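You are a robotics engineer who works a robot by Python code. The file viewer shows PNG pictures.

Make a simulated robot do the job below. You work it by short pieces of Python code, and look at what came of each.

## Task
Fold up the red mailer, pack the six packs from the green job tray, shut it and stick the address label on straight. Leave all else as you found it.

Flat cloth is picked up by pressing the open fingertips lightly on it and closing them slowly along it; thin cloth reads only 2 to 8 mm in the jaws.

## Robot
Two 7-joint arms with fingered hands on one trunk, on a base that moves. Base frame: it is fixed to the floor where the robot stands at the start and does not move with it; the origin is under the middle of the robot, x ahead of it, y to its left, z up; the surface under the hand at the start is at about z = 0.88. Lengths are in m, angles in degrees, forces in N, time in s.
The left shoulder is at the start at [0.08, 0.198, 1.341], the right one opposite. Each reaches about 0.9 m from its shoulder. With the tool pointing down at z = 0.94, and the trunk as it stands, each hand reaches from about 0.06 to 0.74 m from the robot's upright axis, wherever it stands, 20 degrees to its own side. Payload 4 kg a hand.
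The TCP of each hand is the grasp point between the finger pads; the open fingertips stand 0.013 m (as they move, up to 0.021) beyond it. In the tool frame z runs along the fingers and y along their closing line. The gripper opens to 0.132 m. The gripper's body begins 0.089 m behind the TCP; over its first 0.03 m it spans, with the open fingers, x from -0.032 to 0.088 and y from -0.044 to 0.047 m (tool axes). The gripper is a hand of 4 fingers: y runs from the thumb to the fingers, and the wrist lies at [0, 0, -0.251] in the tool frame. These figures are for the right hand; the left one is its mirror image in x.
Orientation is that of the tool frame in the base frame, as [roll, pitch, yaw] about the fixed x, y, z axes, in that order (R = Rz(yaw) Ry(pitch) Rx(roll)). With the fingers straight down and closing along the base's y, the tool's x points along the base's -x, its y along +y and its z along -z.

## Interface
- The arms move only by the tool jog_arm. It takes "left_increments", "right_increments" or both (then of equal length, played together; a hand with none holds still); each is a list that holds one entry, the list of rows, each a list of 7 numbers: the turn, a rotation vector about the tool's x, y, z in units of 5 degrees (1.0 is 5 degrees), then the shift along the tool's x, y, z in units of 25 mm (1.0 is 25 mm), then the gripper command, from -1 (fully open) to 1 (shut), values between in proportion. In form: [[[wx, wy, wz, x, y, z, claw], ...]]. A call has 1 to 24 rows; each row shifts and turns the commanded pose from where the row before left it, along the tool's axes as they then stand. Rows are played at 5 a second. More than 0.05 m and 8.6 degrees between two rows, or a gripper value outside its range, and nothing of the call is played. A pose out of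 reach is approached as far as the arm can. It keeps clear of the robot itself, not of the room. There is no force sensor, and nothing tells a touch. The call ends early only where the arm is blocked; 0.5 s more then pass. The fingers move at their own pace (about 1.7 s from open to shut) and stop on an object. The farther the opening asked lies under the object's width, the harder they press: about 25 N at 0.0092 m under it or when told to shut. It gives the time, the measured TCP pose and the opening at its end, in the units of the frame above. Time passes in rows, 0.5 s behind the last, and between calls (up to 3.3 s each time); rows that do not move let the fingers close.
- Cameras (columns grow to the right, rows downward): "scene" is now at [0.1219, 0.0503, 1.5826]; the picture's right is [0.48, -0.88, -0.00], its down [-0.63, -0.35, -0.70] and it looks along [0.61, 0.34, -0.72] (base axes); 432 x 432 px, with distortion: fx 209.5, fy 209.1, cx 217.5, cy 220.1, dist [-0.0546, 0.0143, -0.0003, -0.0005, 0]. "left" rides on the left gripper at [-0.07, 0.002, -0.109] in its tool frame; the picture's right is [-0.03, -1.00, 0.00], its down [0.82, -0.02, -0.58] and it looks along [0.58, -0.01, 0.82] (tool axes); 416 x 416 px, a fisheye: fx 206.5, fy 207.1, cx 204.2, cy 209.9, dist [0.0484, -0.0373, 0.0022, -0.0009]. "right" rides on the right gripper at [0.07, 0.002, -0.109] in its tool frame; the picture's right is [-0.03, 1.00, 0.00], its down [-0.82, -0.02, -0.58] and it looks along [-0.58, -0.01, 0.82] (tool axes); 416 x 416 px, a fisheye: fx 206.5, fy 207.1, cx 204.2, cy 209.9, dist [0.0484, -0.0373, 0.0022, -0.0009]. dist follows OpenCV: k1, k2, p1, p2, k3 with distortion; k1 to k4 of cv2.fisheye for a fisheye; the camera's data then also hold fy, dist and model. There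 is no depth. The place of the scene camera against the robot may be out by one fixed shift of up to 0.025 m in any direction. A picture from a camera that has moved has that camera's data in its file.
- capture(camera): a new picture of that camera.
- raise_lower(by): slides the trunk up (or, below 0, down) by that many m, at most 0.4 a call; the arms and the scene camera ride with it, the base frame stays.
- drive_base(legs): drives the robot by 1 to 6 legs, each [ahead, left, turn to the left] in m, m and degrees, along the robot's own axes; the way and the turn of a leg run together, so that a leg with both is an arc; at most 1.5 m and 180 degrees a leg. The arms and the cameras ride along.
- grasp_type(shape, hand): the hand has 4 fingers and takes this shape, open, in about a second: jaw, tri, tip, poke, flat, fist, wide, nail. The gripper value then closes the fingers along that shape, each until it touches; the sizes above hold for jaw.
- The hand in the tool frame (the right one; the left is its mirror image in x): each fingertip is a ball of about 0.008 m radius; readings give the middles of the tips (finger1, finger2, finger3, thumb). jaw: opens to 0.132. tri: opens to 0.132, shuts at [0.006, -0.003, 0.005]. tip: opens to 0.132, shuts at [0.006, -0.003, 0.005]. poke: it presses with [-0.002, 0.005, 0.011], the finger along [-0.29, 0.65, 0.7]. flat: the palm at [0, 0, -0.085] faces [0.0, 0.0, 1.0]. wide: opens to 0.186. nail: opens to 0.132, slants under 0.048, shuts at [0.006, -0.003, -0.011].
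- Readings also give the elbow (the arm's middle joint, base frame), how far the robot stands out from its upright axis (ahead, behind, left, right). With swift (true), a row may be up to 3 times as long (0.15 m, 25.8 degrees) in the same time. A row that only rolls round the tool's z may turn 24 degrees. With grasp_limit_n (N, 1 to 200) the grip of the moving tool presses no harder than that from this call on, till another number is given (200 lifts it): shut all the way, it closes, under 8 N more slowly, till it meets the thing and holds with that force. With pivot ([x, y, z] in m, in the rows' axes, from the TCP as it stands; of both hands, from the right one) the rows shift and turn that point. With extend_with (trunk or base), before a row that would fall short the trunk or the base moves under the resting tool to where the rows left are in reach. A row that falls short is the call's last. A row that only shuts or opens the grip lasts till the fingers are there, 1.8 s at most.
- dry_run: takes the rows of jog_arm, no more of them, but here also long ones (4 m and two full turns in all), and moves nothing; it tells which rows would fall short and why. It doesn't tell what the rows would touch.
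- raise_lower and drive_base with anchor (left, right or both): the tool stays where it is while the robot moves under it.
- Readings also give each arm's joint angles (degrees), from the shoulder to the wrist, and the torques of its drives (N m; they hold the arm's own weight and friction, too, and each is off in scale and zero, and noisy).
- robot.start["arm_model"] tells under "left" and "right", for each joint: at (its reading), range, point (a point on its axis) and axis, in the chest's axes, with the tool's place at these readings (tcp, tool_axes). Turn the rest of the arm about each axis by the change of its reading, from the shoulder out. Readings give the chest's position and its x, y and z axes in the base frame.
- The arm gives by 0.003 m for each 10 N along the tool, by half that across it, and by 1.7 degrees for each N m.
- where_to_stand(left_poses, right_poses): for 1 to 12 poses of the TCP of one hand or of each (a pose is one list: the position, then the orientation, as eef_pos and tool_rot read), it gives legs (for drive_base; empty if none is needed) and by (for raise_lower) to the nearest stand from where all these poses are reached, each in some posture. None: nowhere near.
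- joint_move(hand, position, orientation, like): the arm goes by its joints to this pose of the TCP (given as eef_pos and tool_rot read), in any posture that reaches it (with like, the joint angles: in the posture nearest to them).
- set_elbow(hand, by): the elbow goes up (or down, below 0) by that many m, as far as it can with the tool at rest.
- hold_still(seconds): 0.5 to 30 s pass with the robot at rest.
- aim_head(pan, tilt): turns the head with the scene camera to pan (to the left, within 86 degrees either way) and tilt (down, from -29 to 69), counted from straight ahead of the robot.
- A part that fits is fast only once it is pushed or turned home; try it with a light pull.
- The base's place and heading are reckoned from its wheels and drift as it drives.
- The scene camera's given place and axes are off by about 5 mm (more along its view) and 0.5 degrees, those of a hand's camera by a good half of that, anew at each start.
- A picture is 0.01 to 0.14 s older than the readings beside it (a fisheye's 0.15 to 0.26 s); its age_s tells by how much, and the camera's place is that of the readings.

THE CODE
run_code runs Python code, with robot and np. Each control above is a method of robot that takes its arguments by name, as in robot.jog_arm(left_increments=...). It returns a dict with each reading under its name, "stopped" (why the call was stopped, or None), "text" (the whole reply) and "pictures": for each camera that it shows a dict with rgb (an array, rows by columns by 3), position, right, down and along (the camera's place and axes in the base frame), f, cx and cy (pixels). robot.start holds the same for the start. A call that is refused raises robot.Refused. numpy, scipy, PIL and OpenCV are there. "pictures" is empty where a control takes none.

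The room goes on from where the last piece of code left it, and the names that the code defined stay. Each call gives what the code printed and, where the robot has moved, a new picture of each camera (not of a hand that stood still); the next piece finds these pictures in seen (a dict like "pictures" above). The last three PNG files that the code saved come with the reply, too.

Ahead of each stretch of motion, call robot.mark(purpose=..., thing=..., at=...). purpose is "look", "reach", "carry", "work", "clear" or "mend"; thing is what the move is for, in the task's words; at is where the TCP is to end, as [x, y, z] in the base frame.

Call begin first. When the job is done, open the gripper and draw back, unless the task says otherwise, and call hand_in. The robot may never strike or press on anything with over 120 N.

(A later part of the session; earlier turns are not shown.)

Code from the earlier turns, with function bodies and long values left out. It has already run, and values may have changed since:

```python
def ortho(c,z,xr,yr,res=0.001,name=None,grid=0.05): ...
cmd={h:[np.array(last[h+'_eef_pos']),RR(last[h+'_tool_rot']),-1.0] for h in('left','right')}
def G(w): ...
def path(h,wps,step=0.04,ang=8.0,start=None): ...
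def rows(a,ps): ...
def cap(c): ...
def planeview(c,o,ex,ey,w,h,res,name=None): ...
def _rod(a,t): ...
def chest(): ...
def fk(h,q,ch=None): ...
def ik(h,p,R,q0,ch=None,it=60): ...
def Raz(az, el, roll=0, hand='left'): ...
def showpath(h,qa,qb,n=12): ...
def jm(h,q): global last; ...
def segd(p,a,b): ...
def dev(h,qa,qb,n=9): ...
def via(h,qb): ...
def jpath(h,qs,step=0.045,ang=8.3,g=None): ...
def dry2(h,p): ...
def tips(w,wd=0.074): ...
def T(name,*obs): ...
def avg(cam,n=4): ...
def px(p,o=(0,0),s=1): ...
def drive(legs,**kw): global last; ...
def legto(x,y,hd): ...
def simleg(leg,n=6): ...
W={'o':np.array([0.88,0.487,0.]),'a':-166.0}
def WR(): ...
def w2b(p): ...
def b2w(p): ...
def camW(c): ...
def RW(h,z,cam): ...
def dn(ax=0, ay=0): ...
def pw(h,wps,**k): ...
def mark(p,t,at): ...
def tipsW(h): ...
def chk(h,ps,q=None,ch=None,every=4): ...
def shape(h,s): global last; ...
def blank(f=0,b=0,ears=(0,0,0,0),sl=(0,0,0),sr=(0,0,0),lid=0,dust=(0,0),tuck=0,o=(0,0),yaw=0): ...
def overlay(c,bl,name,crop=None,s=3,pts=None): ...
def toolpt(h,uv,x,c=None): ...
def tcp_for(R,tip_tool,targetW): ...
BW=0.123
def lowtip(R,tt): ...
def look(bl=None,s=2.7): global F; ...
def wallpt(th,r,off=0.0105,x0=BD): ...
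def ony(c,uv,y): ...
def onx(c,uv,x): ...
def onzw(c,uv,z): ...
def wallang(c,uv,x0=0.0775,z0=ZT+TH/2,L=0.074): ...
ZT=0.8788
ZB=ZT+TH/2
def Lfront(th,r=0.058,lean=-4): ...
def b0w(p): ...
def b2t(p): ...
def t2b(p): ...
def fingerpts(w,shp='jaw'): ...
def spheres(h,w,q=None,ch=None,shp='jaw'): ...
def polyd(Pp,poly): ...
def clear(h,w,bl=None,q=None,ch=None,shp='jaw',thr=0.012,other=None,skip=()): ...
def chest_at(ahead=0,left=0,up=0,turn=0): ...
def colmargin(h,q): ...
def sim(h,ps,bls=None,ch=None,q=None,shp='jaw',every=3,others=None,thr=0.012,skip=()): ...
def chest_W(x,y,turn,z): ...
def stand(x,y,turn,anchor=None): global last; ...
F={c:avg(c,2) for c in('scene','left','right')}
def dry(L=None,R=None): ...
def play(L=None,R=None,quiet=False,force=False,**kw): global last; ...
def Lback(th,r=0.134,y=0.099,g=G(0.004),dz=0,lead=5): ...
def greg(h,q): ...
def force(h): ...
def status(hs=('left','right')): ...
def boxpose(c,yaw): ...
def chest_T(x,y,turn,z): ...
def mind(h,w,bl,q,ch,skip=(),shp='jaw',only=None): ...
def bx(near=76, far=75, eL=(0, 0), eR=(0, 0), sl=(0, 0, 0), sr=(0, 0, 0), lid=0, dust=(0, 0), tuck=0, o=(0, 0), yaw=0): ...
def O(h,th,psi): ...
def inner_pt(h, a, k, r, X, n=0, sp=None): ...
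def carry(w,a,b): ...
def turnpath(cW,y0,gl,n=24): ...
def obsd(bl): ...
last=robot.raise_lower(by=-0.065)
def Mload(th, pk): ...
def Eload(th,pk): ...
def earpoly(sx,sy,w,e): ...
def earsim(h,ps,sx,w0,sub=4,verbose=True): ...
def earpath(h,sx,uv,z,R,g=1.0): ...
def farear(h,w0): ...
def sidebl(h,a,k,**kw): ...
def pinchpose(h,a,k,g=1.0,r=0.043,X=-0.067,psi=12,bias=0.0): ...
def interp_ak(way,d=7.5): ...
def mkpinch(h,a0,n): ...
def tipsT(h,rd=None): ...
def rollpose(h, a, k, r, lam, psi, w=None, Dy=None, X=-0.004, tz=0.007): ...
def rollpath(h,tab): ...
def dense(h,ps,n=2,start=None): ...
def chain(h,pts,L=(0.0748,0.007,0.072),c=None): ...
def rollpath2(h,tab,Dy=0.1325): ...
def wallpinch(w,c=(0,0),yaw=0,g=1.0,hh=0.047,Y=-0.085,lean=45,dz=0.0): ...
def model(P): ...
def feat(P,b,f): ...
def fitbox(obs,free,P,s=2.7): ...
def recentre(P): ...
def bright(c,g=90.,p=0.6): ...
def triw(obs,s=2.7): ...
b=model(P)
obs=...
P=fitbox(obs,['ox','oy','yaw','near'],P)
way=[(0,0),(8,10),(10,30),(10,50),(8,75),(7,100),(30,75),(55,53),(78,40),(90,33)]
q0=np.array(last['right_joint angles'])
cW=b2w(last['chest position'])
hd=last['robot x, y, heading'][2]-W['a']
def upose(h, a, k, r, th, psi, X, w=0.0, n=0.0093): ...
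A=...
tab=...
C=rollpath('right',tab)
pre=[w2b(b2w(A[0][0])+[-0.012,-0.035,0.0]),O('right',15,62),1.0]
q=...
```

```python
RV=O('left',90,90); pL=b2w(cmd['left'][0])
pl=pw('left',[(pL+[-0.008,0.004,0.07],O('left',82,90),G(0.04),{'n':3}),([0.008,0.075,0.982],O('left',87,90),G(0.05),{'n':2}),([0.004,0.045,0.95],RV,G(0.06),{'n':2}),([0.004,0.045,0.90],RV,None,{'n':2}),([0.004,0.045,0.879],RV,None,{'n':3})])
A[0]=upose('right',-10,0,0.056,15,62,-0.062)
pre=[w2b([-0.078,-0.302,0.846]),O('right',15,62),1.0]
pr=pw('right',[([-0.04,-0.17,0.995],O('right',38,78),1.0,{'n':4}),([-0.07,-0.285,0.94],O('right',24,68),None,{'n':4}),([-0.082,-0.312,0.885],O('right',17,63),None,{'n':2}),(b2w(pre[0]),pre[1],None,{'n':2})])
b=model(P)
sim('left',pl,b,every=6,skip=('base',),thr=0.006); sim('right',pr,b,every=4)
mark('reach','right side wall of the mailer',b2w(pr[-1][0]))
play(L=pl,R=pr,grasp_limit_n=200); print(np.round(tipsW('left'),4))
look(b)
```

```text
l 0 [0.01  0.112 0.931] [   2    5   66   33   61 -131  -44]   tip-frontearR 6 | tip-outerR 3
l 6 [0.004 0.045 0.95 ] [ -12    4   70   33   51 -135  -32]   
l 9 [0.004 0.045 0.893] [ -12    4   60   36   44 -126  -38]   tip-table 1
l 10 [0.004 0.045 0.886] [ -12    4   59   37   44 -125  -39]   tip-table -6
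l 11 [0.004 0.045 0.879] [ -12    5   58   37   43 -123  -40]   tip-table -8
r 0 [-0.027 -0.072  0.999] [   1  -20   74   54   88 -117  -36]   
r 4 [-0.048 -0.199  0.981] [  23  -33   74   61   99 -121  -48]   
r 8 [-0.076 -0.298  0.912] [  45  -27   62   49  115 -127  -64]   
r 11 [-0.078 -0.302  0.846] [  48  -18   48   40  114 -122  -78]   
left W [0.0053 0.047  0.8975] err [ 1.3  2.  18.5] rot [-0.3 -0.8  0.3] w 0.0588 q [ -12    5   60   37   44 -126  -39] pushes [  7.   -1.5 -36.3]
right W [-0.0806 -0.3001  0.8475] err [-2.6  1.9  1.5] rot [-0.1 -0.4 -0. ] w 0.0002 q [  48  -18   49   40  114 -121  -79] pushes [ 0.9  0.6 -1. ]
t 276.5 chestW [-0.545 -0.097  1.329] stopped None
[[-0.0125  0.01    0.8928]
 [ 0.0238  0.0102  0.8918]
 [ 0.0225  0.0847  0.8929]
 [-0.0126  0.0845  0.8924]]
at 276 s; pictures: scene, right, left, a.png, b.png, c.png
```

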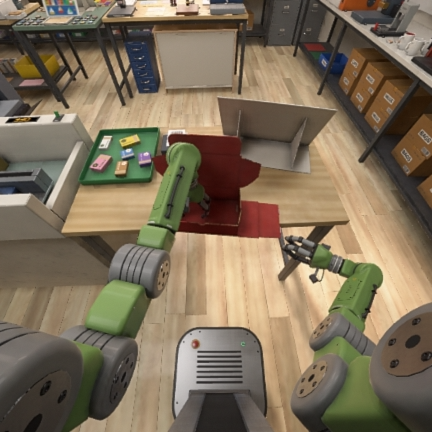

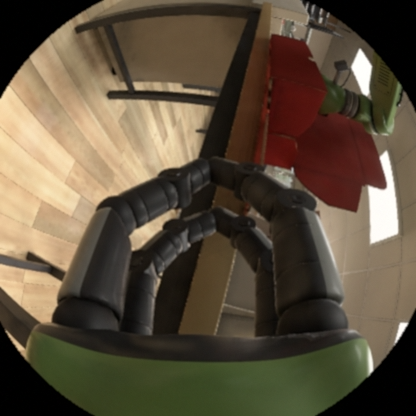

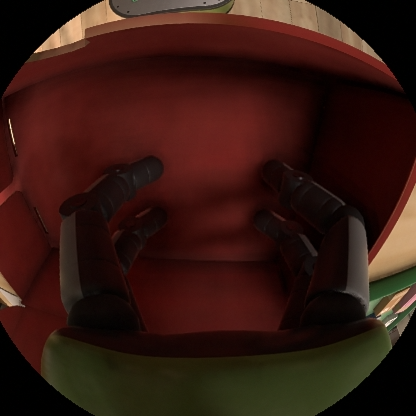

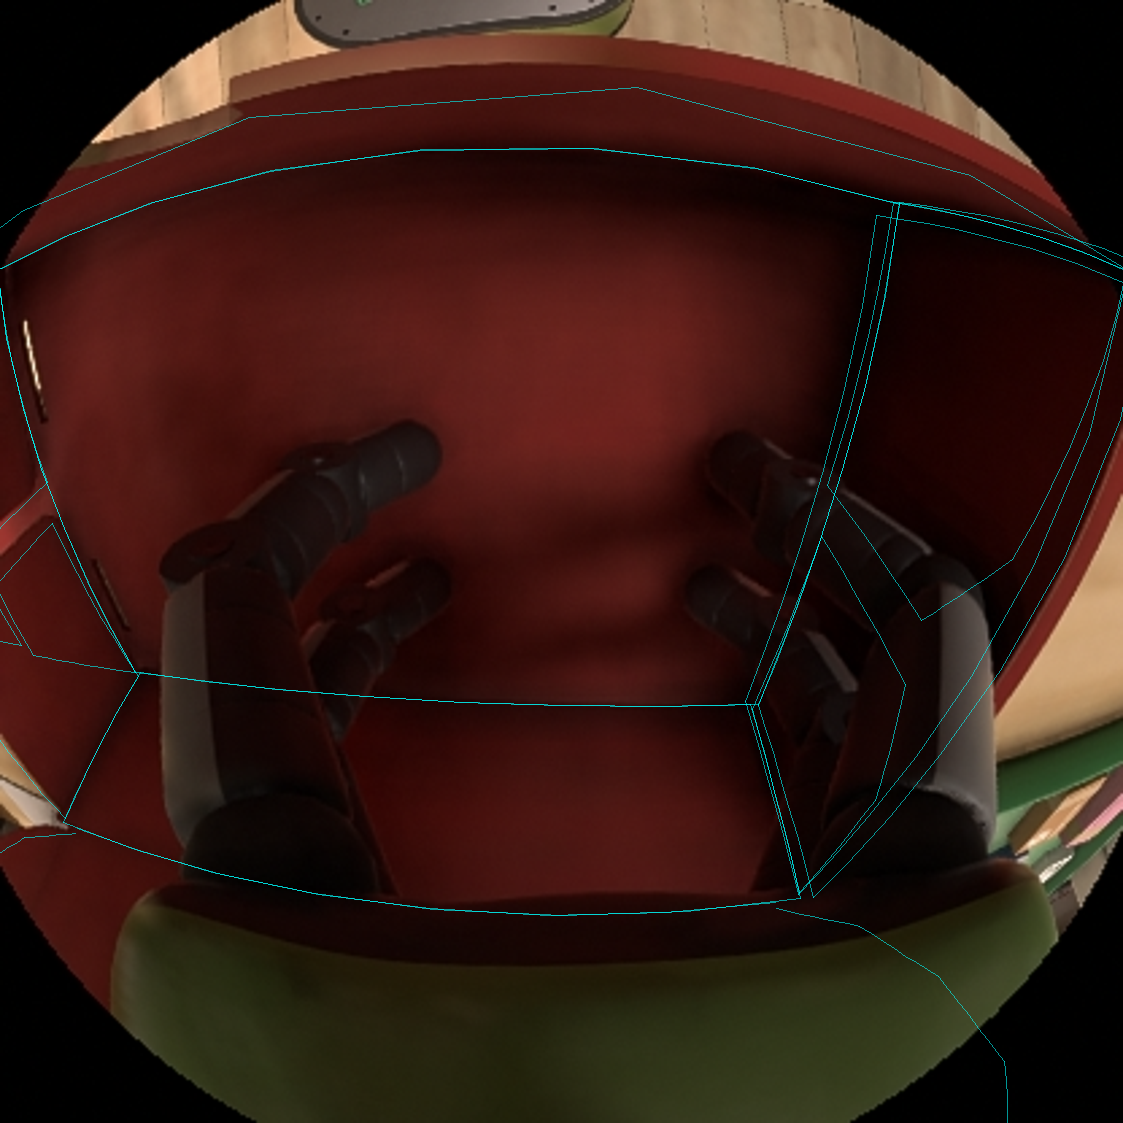

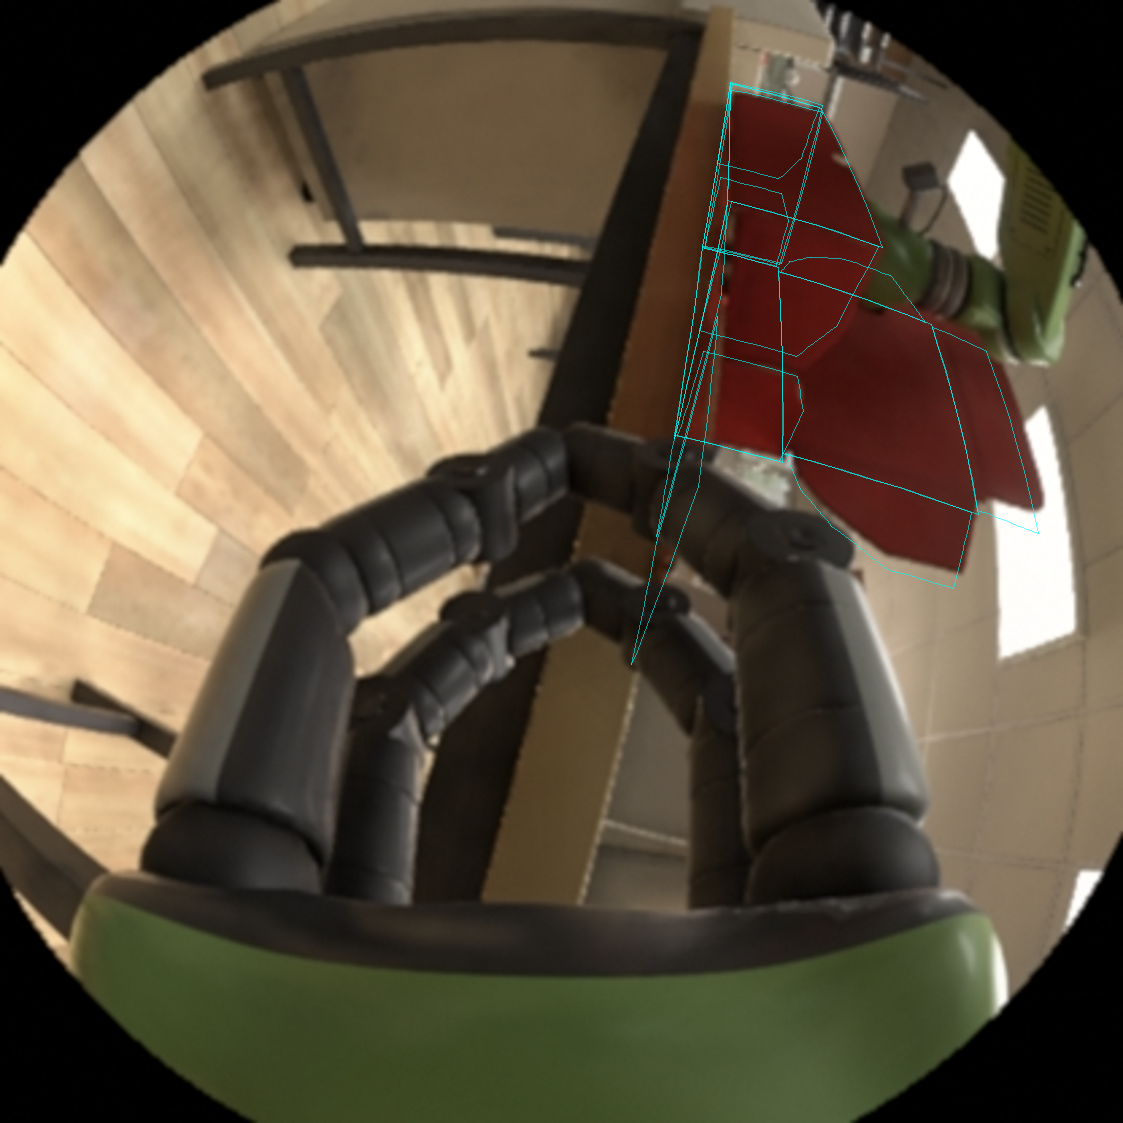

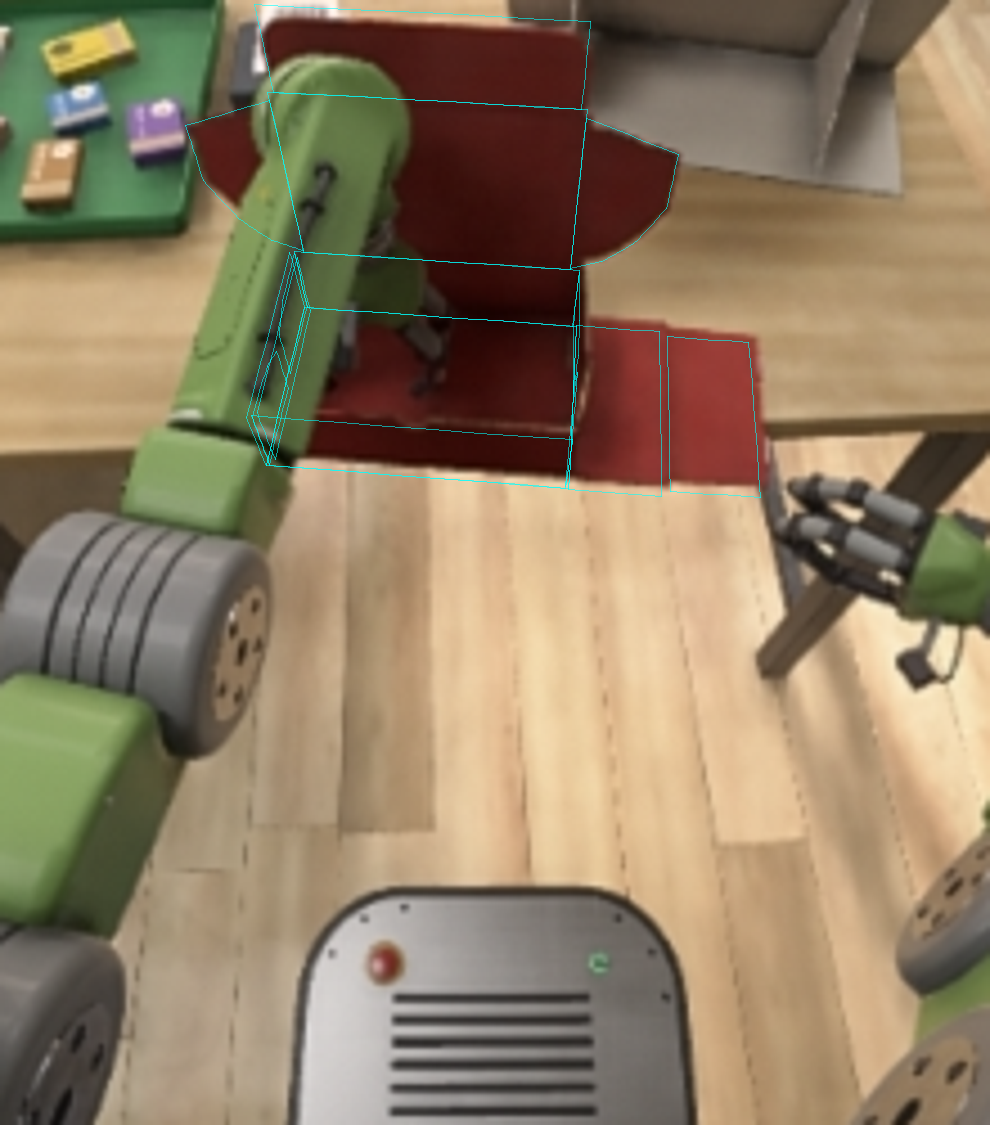

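```python
pr=dense('right',A,2)
mark('work','right side wall of the mailer',b2w(pr[-1][0]))
play(R=pr); status(('left',)); print(np.round(tipsW('right'),4))
P.update(near=88.5,far=88,aR=84,kR=8); look(model(P))
```

```text
right W [-0.0077 -0.1528  1.0025] err [-3.5  1.8  1.2] rot [ 0.3 -0.2  0.1] w 0.0243 q [  11  -12   74   44   96 -132  -34] pushes [-0.1  0.4 -0.3]
t 281.0 chestW [-0.544 -0.096  1.329] stopped None
left W [0.0055 0.047  0.8974] err [ 1.5  2.  18.4] rot [-0.2 -0.7  0.2] w 0.0594 q [ -12    4   60   37   44 -126  -38] pushes [  5.6  -0.9 -35. ]
t 281.0 chestW [-0.544 -0.096  1.329] stopped None
[[-0.0253 -0.1332  1.0133]
 [ 0.0107 -0.1353  1.014 ]
 [ 0.0109 -0.1634  0.9855]
 [-0.0252 -0.163   0.9842]]
at 281 s; pictures: scene, right, a.png, b.png, c.png
```

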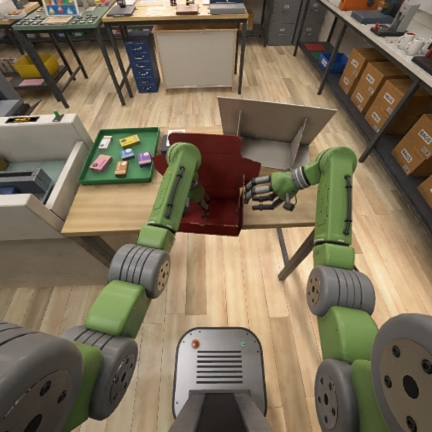

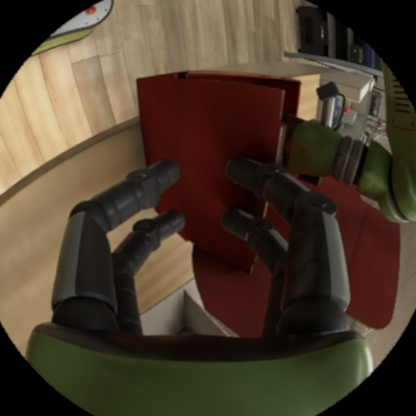

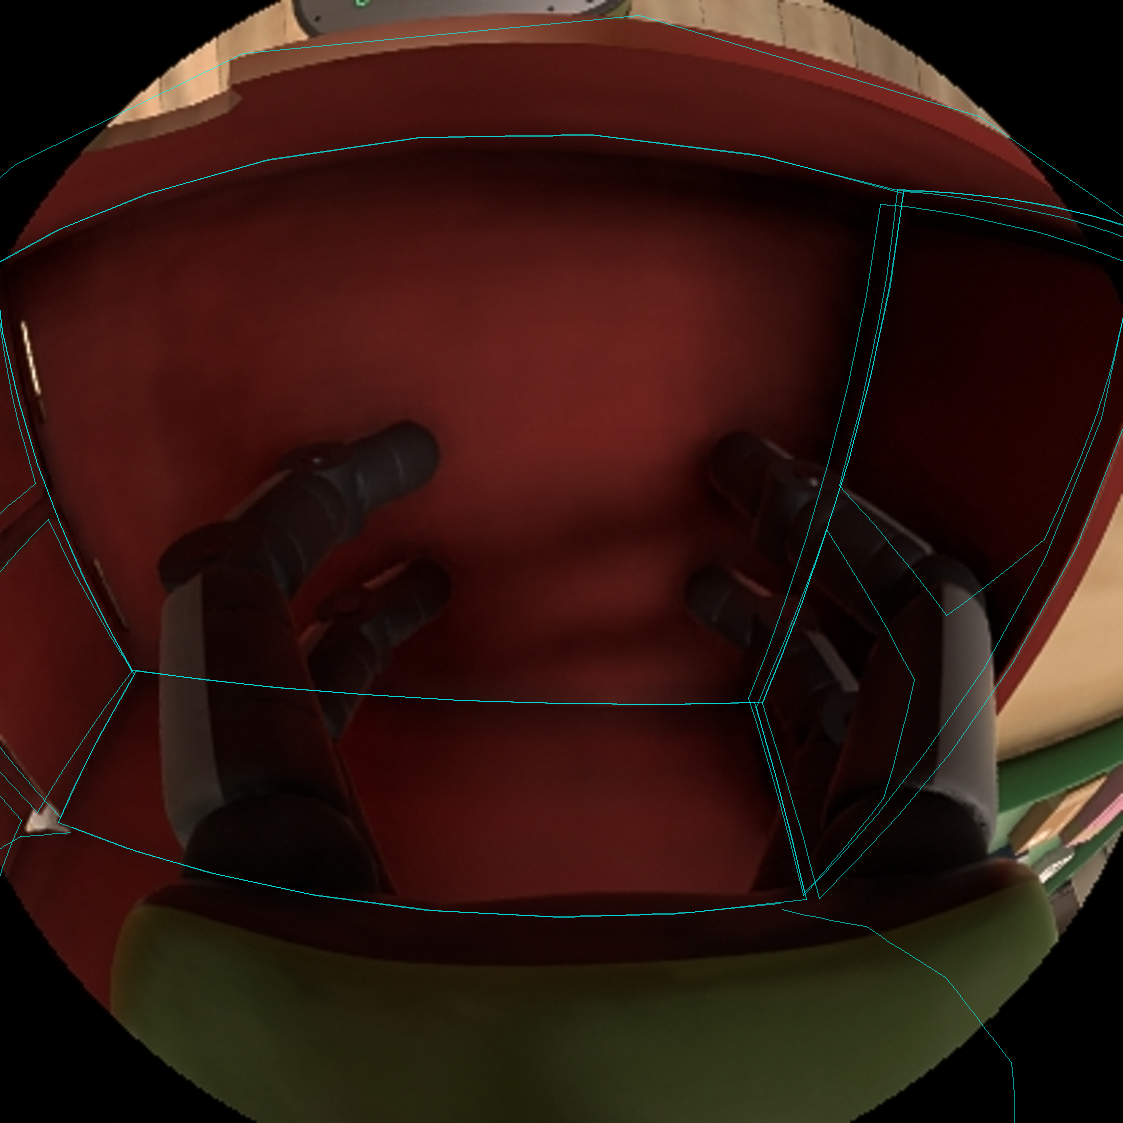

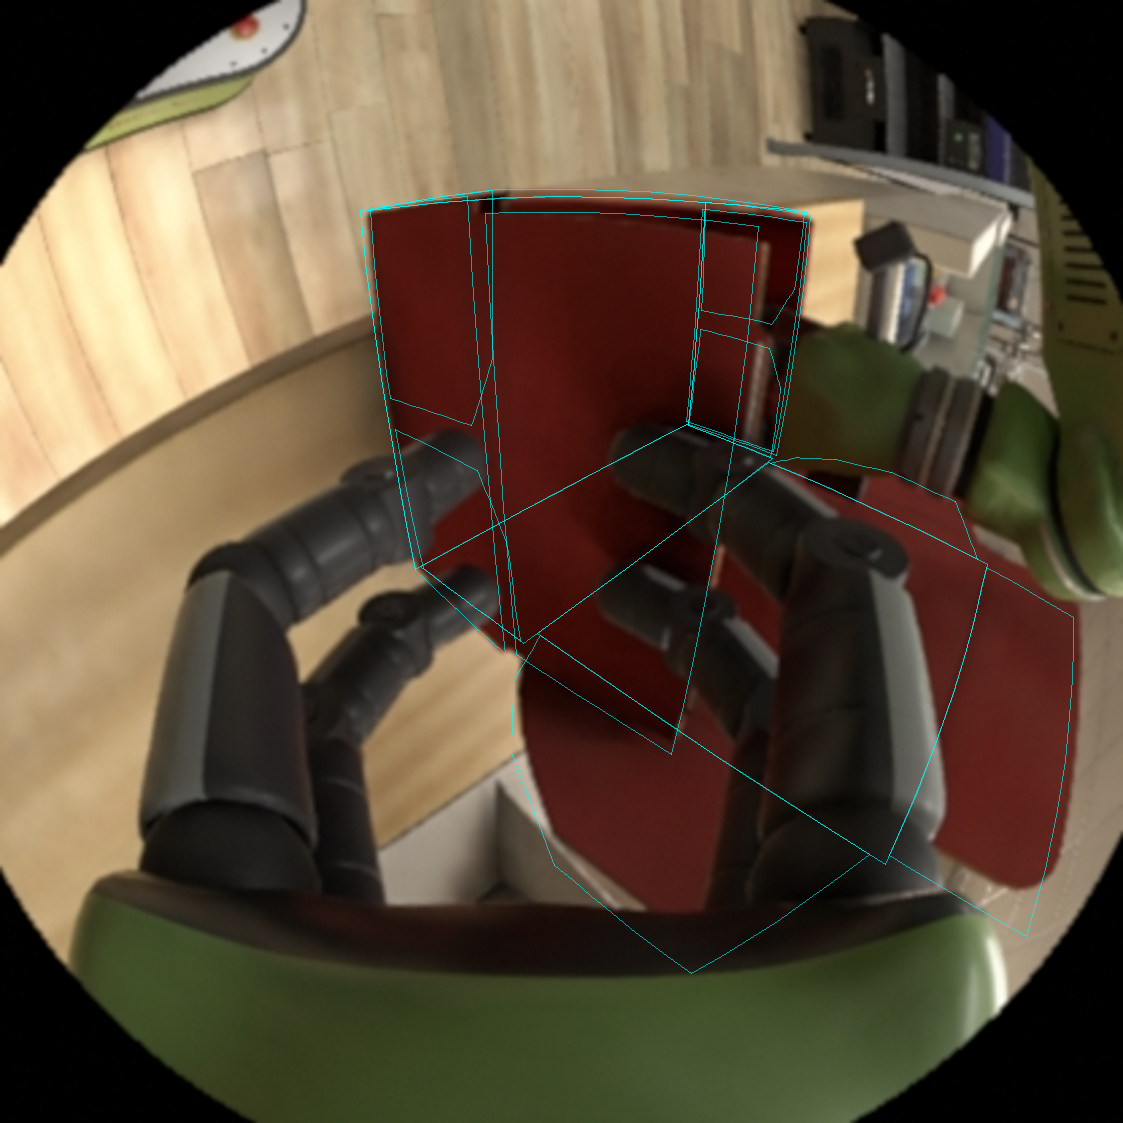

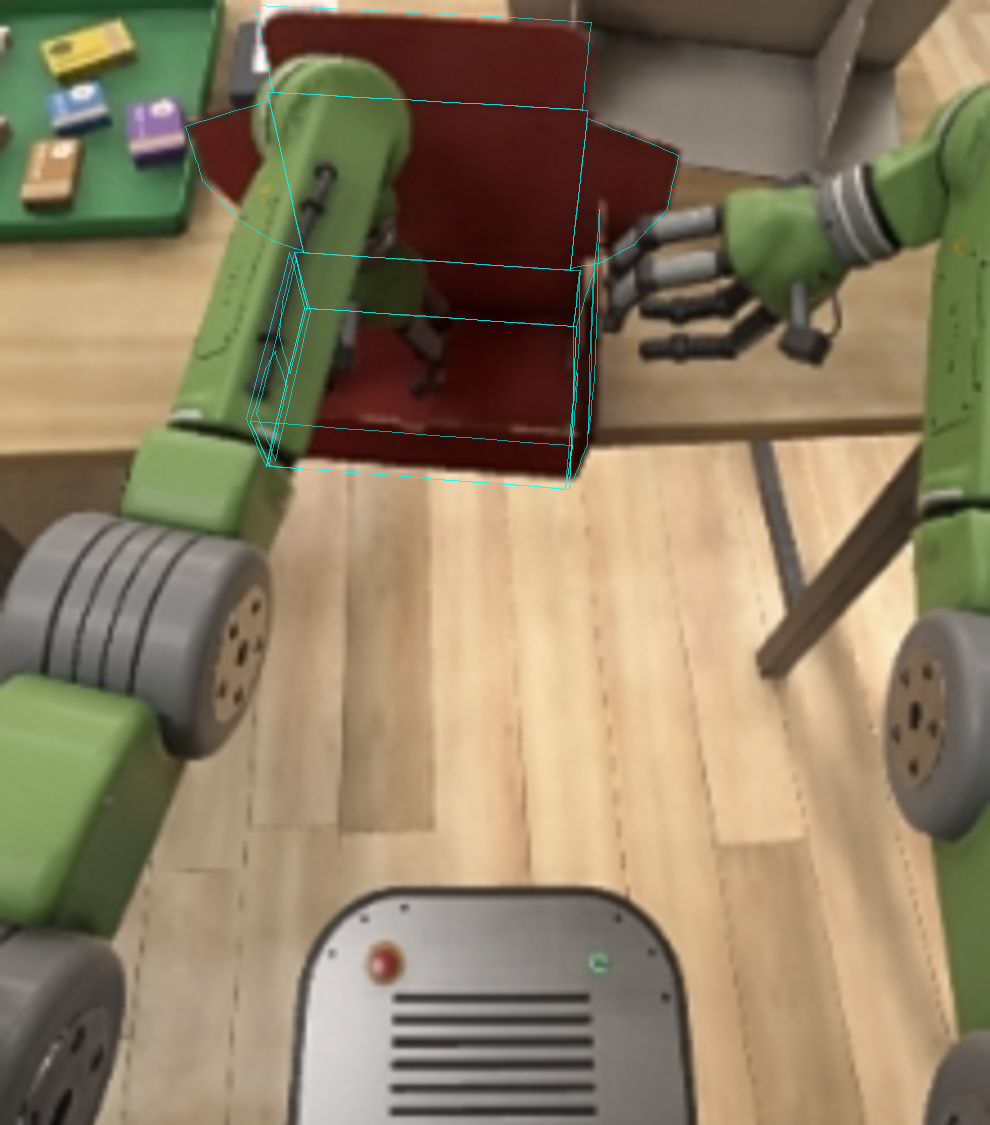

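```python
pr=dense('right',C,2)
mark('work','right inner wall of the mailer',b2w(pr[-1][0]))
play(R=pr); status(('left',)); print(np.round(tipsW('right'),4))
P.update(aR=90,kR=85,eRn=90,eRf=90); look(model(P)); overlay(bright(F['left'],110),None,'a.png',None,2.7)
```

```text
right W [-0.0075 -0.1003  0.964 ] err [-3.3  2.2  3.3] rot [ 0.2  0.  -0. ] w 0.064 q [  -6   -9   72   47   70 -128  -26] pushes [-0.2 -0.4 -2.3]
t 283.1 chestW [-0.544 -0.097  1.33 ] stopped None
left W [0.0055 0.0473 0.8974] err [ 1.5  2.3 18.4] rot [-0.2 -0.7  0.2] w 0.0594 q [ -12    5   60   37   44 -126  -38] pushes [  6.8  -0.4 -36.9]
t 283.1 chestW [-0.544 -0.097  1.33 ] stopped None
[[-0.0252 -0.0603  0.9765]
 [ 0.0107 -0.0629  0.9767]
 [ 0.0112 -0.1351  0.9441]
 [-0.0255 -0.1353  0.9427]]
at 283 s; pictures: scene, right, b.png, c.png, a.png
```

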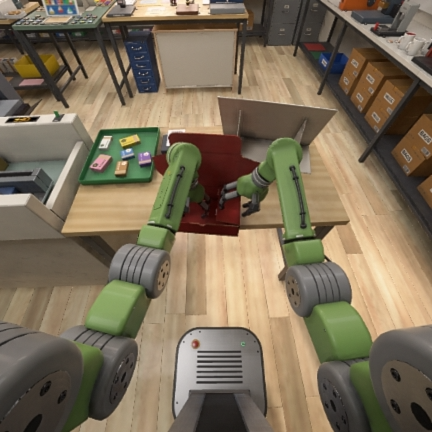

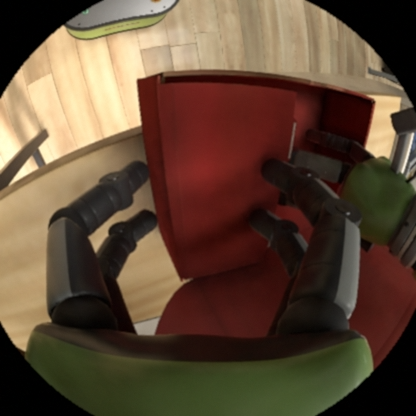

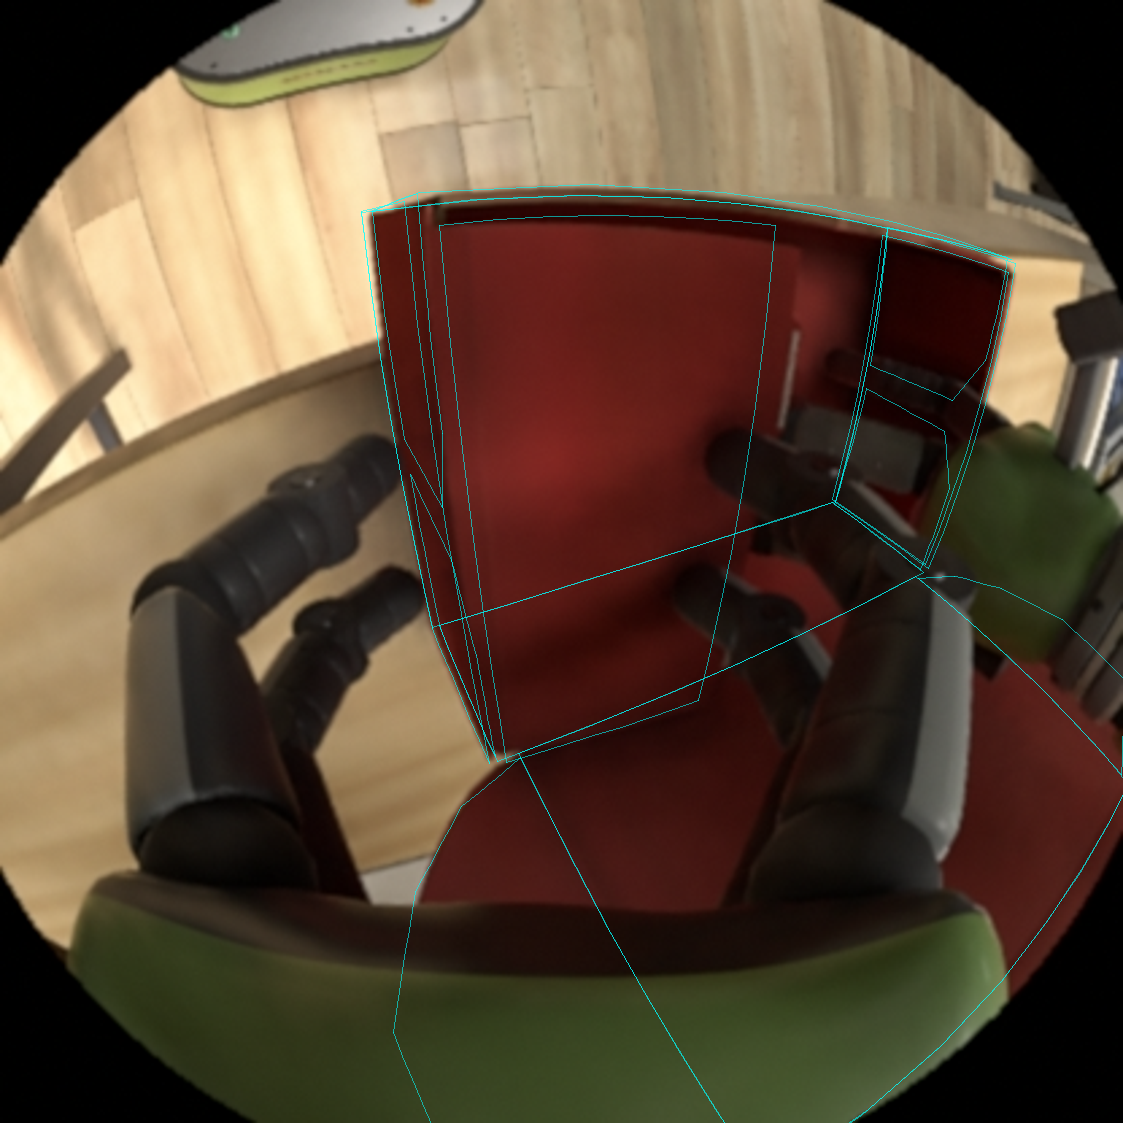

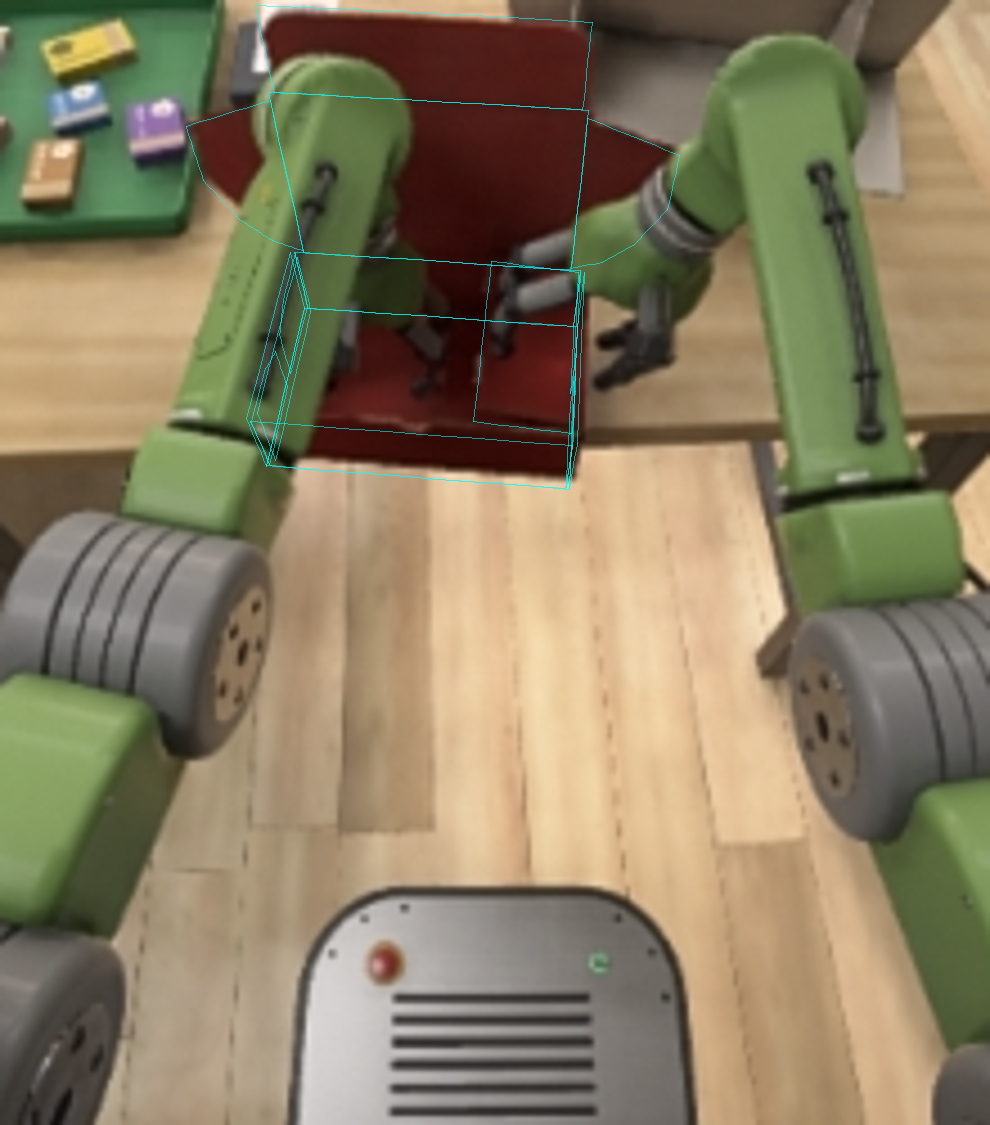

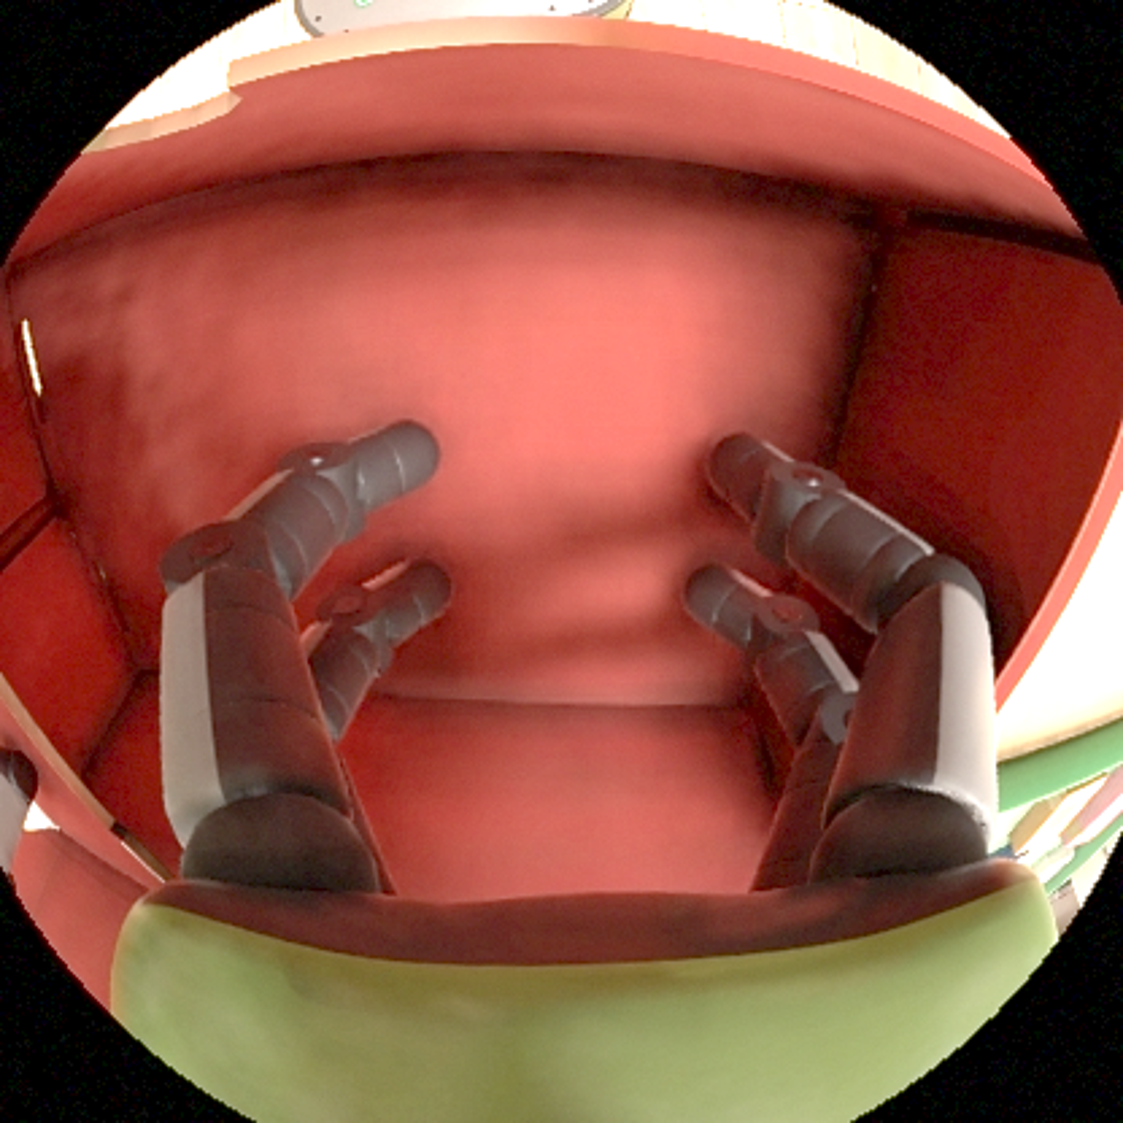

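```python
ps=[]
for k,lam,Dy,X in[(100,20,0.137,0.0),(115,18,0.136,0.005),(130,16,0.135,0.011),(145,15,0.135,0.017),(158,15,0.134,0.022)]:
    p,U,D=rollpose('right',90,k,0.054,lam,89,None,Dy,X=X,tz=0.0045); ps.append(p); print(np.round(U,3),np.round(D,3))
RRs=O('right',75,90)
pr=dense('right',ps,2)
pr+=path('right',[(w2b([0.023,-0.1165,0.906]),RRs,G(0.019),{'n':2}),(w2b([0.023,-0.121,0.905]),RRs,G(0.008),{'n':2}),(None,None,1.0,{'n':1}),(None,None,1.0,{'n':1})],start=pr[-1])
mark('work','right inner wall of the mailer',b2w(pr[-1][0]))
play(R=pr); status(('left',)); print(np.round(tipsW('right'),4))
P.update(aR=90,kR=180); look(model(P)); overlay(bright(F['left'],110),None,'a.png',None,2.7)
```

```text
[ 0.    -0.063  0.958] [ 0.    -0.137  0.931]
[ 0.005 -0.064  0.943] [ 0.005 -0.136  0.92 ]
[ 0.011 -0.069  0.929] [ 0.011 -0.135  0.91 ]
[ 0.017 -0.078  0.917] [ 0.017 -0.135  0.901]
[ 0.022 -0.087  0.908] [ 0.022 -0.134  0.896]
right W [ 0.0188 -0.1145  0.9089] err [-4.2  6.5  3.9] rot [ 0.7 -0.3  0.1] w 0.0258 q [  -8    2   60   41   58 -123  -32] pushes [  7.2 -12.5  -7.2]
t 286.8 chestW [-0.545 -0.094  1.33 ] stopped None
left W [0.0056 0.0472 0.8974] err [ 1.6  2.2 18.4] rot [-0.3 -0.7  0.3] w 0.0596 q [ -12    5   60   37   44 -126  -38] pushes [  2.8   3.1 -33.9]
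t 286.8 chestW [-0.545 -0.094  1.33 ] stopped None
[[-2.000e-04 -9.390e-02  9.098e-01]
 [ 3.700e-02 -9.390e-02  9.109e-01]
 [ 3.640e-02 -1.271e-01  9.025e-01]
 [ 7.000e-04 -1.270e-01  9.025e-01]]
at 287 s; pictures: scene, right, b.png, c.png, a.png
```

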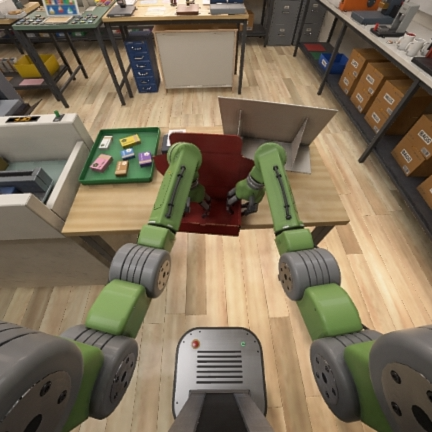

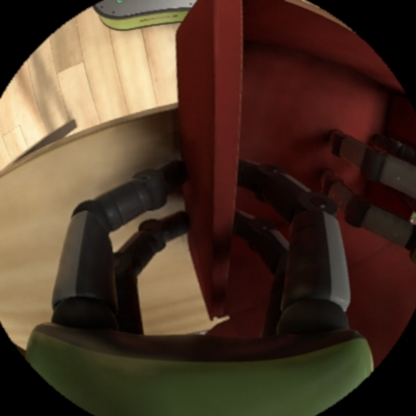

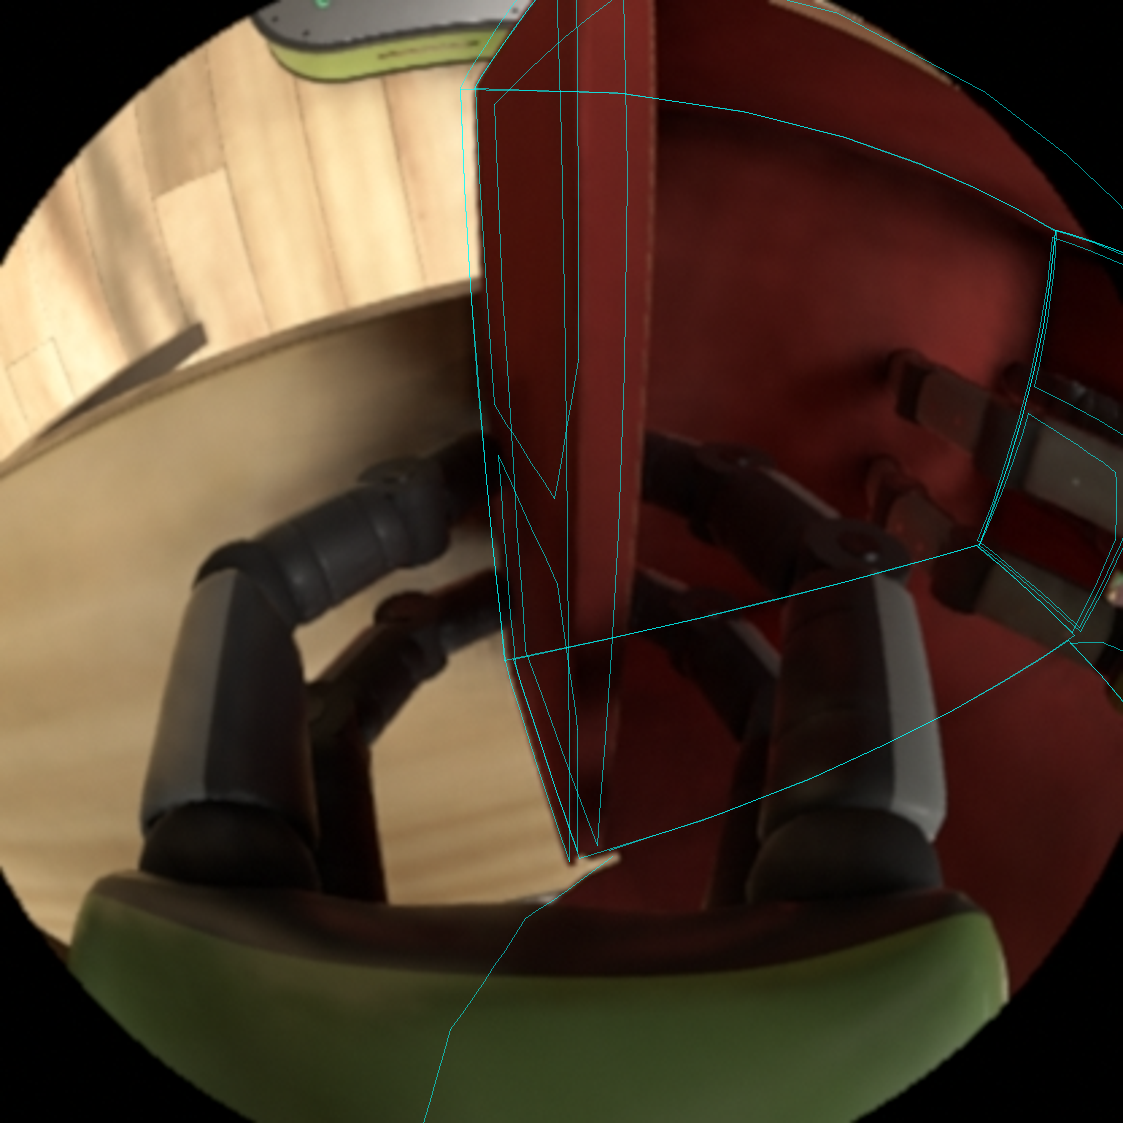

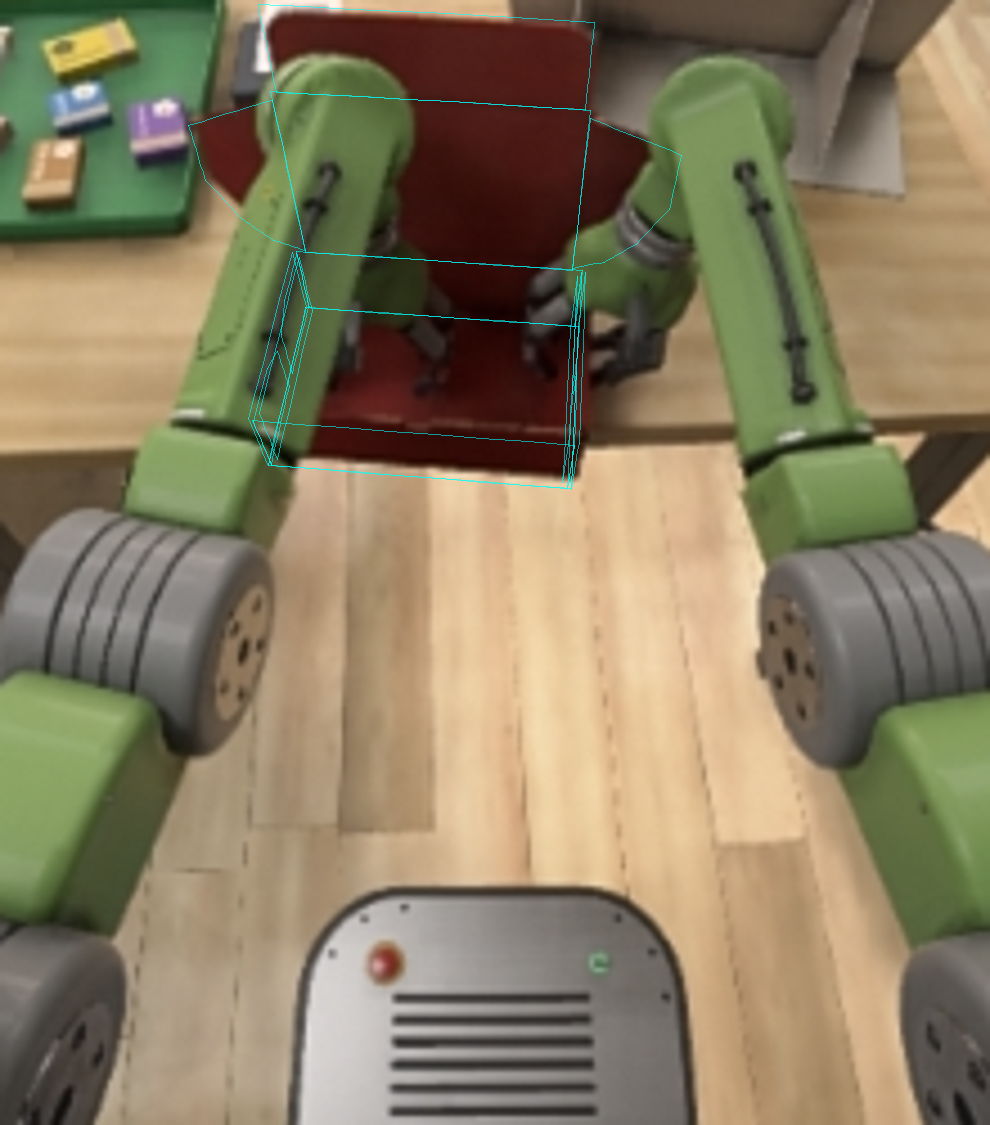

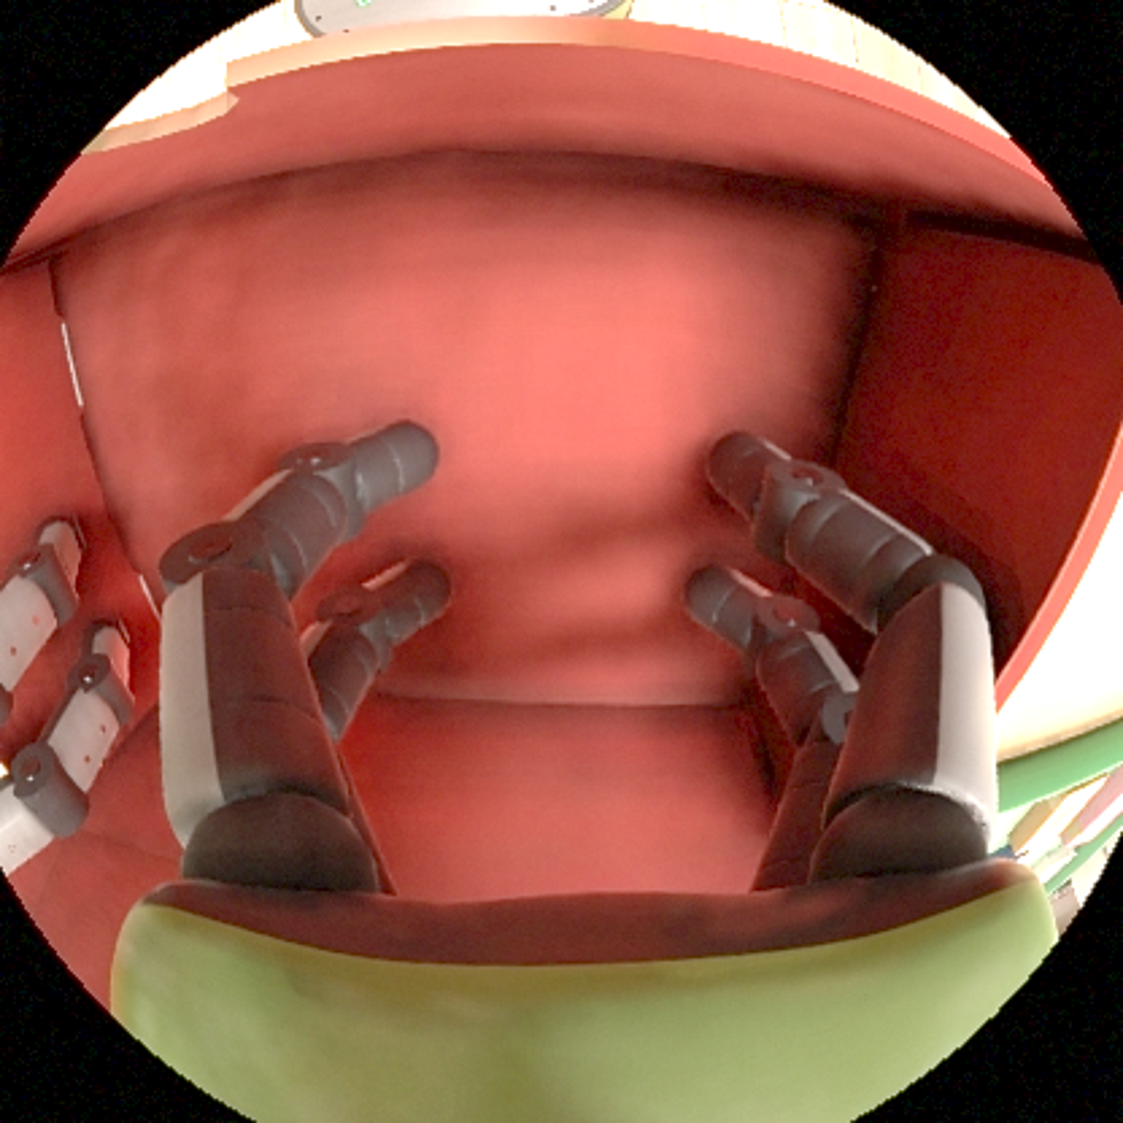

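```python
pr=pw('right',[([0.022,-0.1215,0.913],RRs,1.0,{'n':3}),(None,None,1.0,{'n':1})])
play(R=pr); status(('left',)); print(np.round(tipsW('right'),4))
look(model(P)); overlay(bright(F['left'],110),None,'a.png',None,2.7)
```

```text
right W [ 0.0183 -0.1189  0.9084] err [-3.7  2.6 -4.6] rot [ 0.1  0.2 -0.1] w 0.0168 q [  -8    2   60   41   58 -124  -31] pushes [-0.6 -6.5  8.4]
t 288.0 chestW [-0.543 -0.095  1.329] stopped None
left W [0.0057 0.0469 0.8974] err [ 1.7  1.9 18.4] rot [-0.3 -0.7  0.3] w 0.0603 q [ -12    4   60   37   45 -126  -38] pushes [  9.    2.3 -37.4]
t 288.0 chestW [-0.543 -0.095  1.329] stopped None
[[ 2.000e-04 -1.086e-01  9.094e-01]
 [ 3.570e-02 -1.075e-01  9.083e-01]
 [ 3.640e-02 -1.269e-01  9.038e-01]
 [ 8.000e-04 -1.265e-01  9.037e-01]]
at 288 s; pictures: scene, right, b.png, c.png, a.png
```

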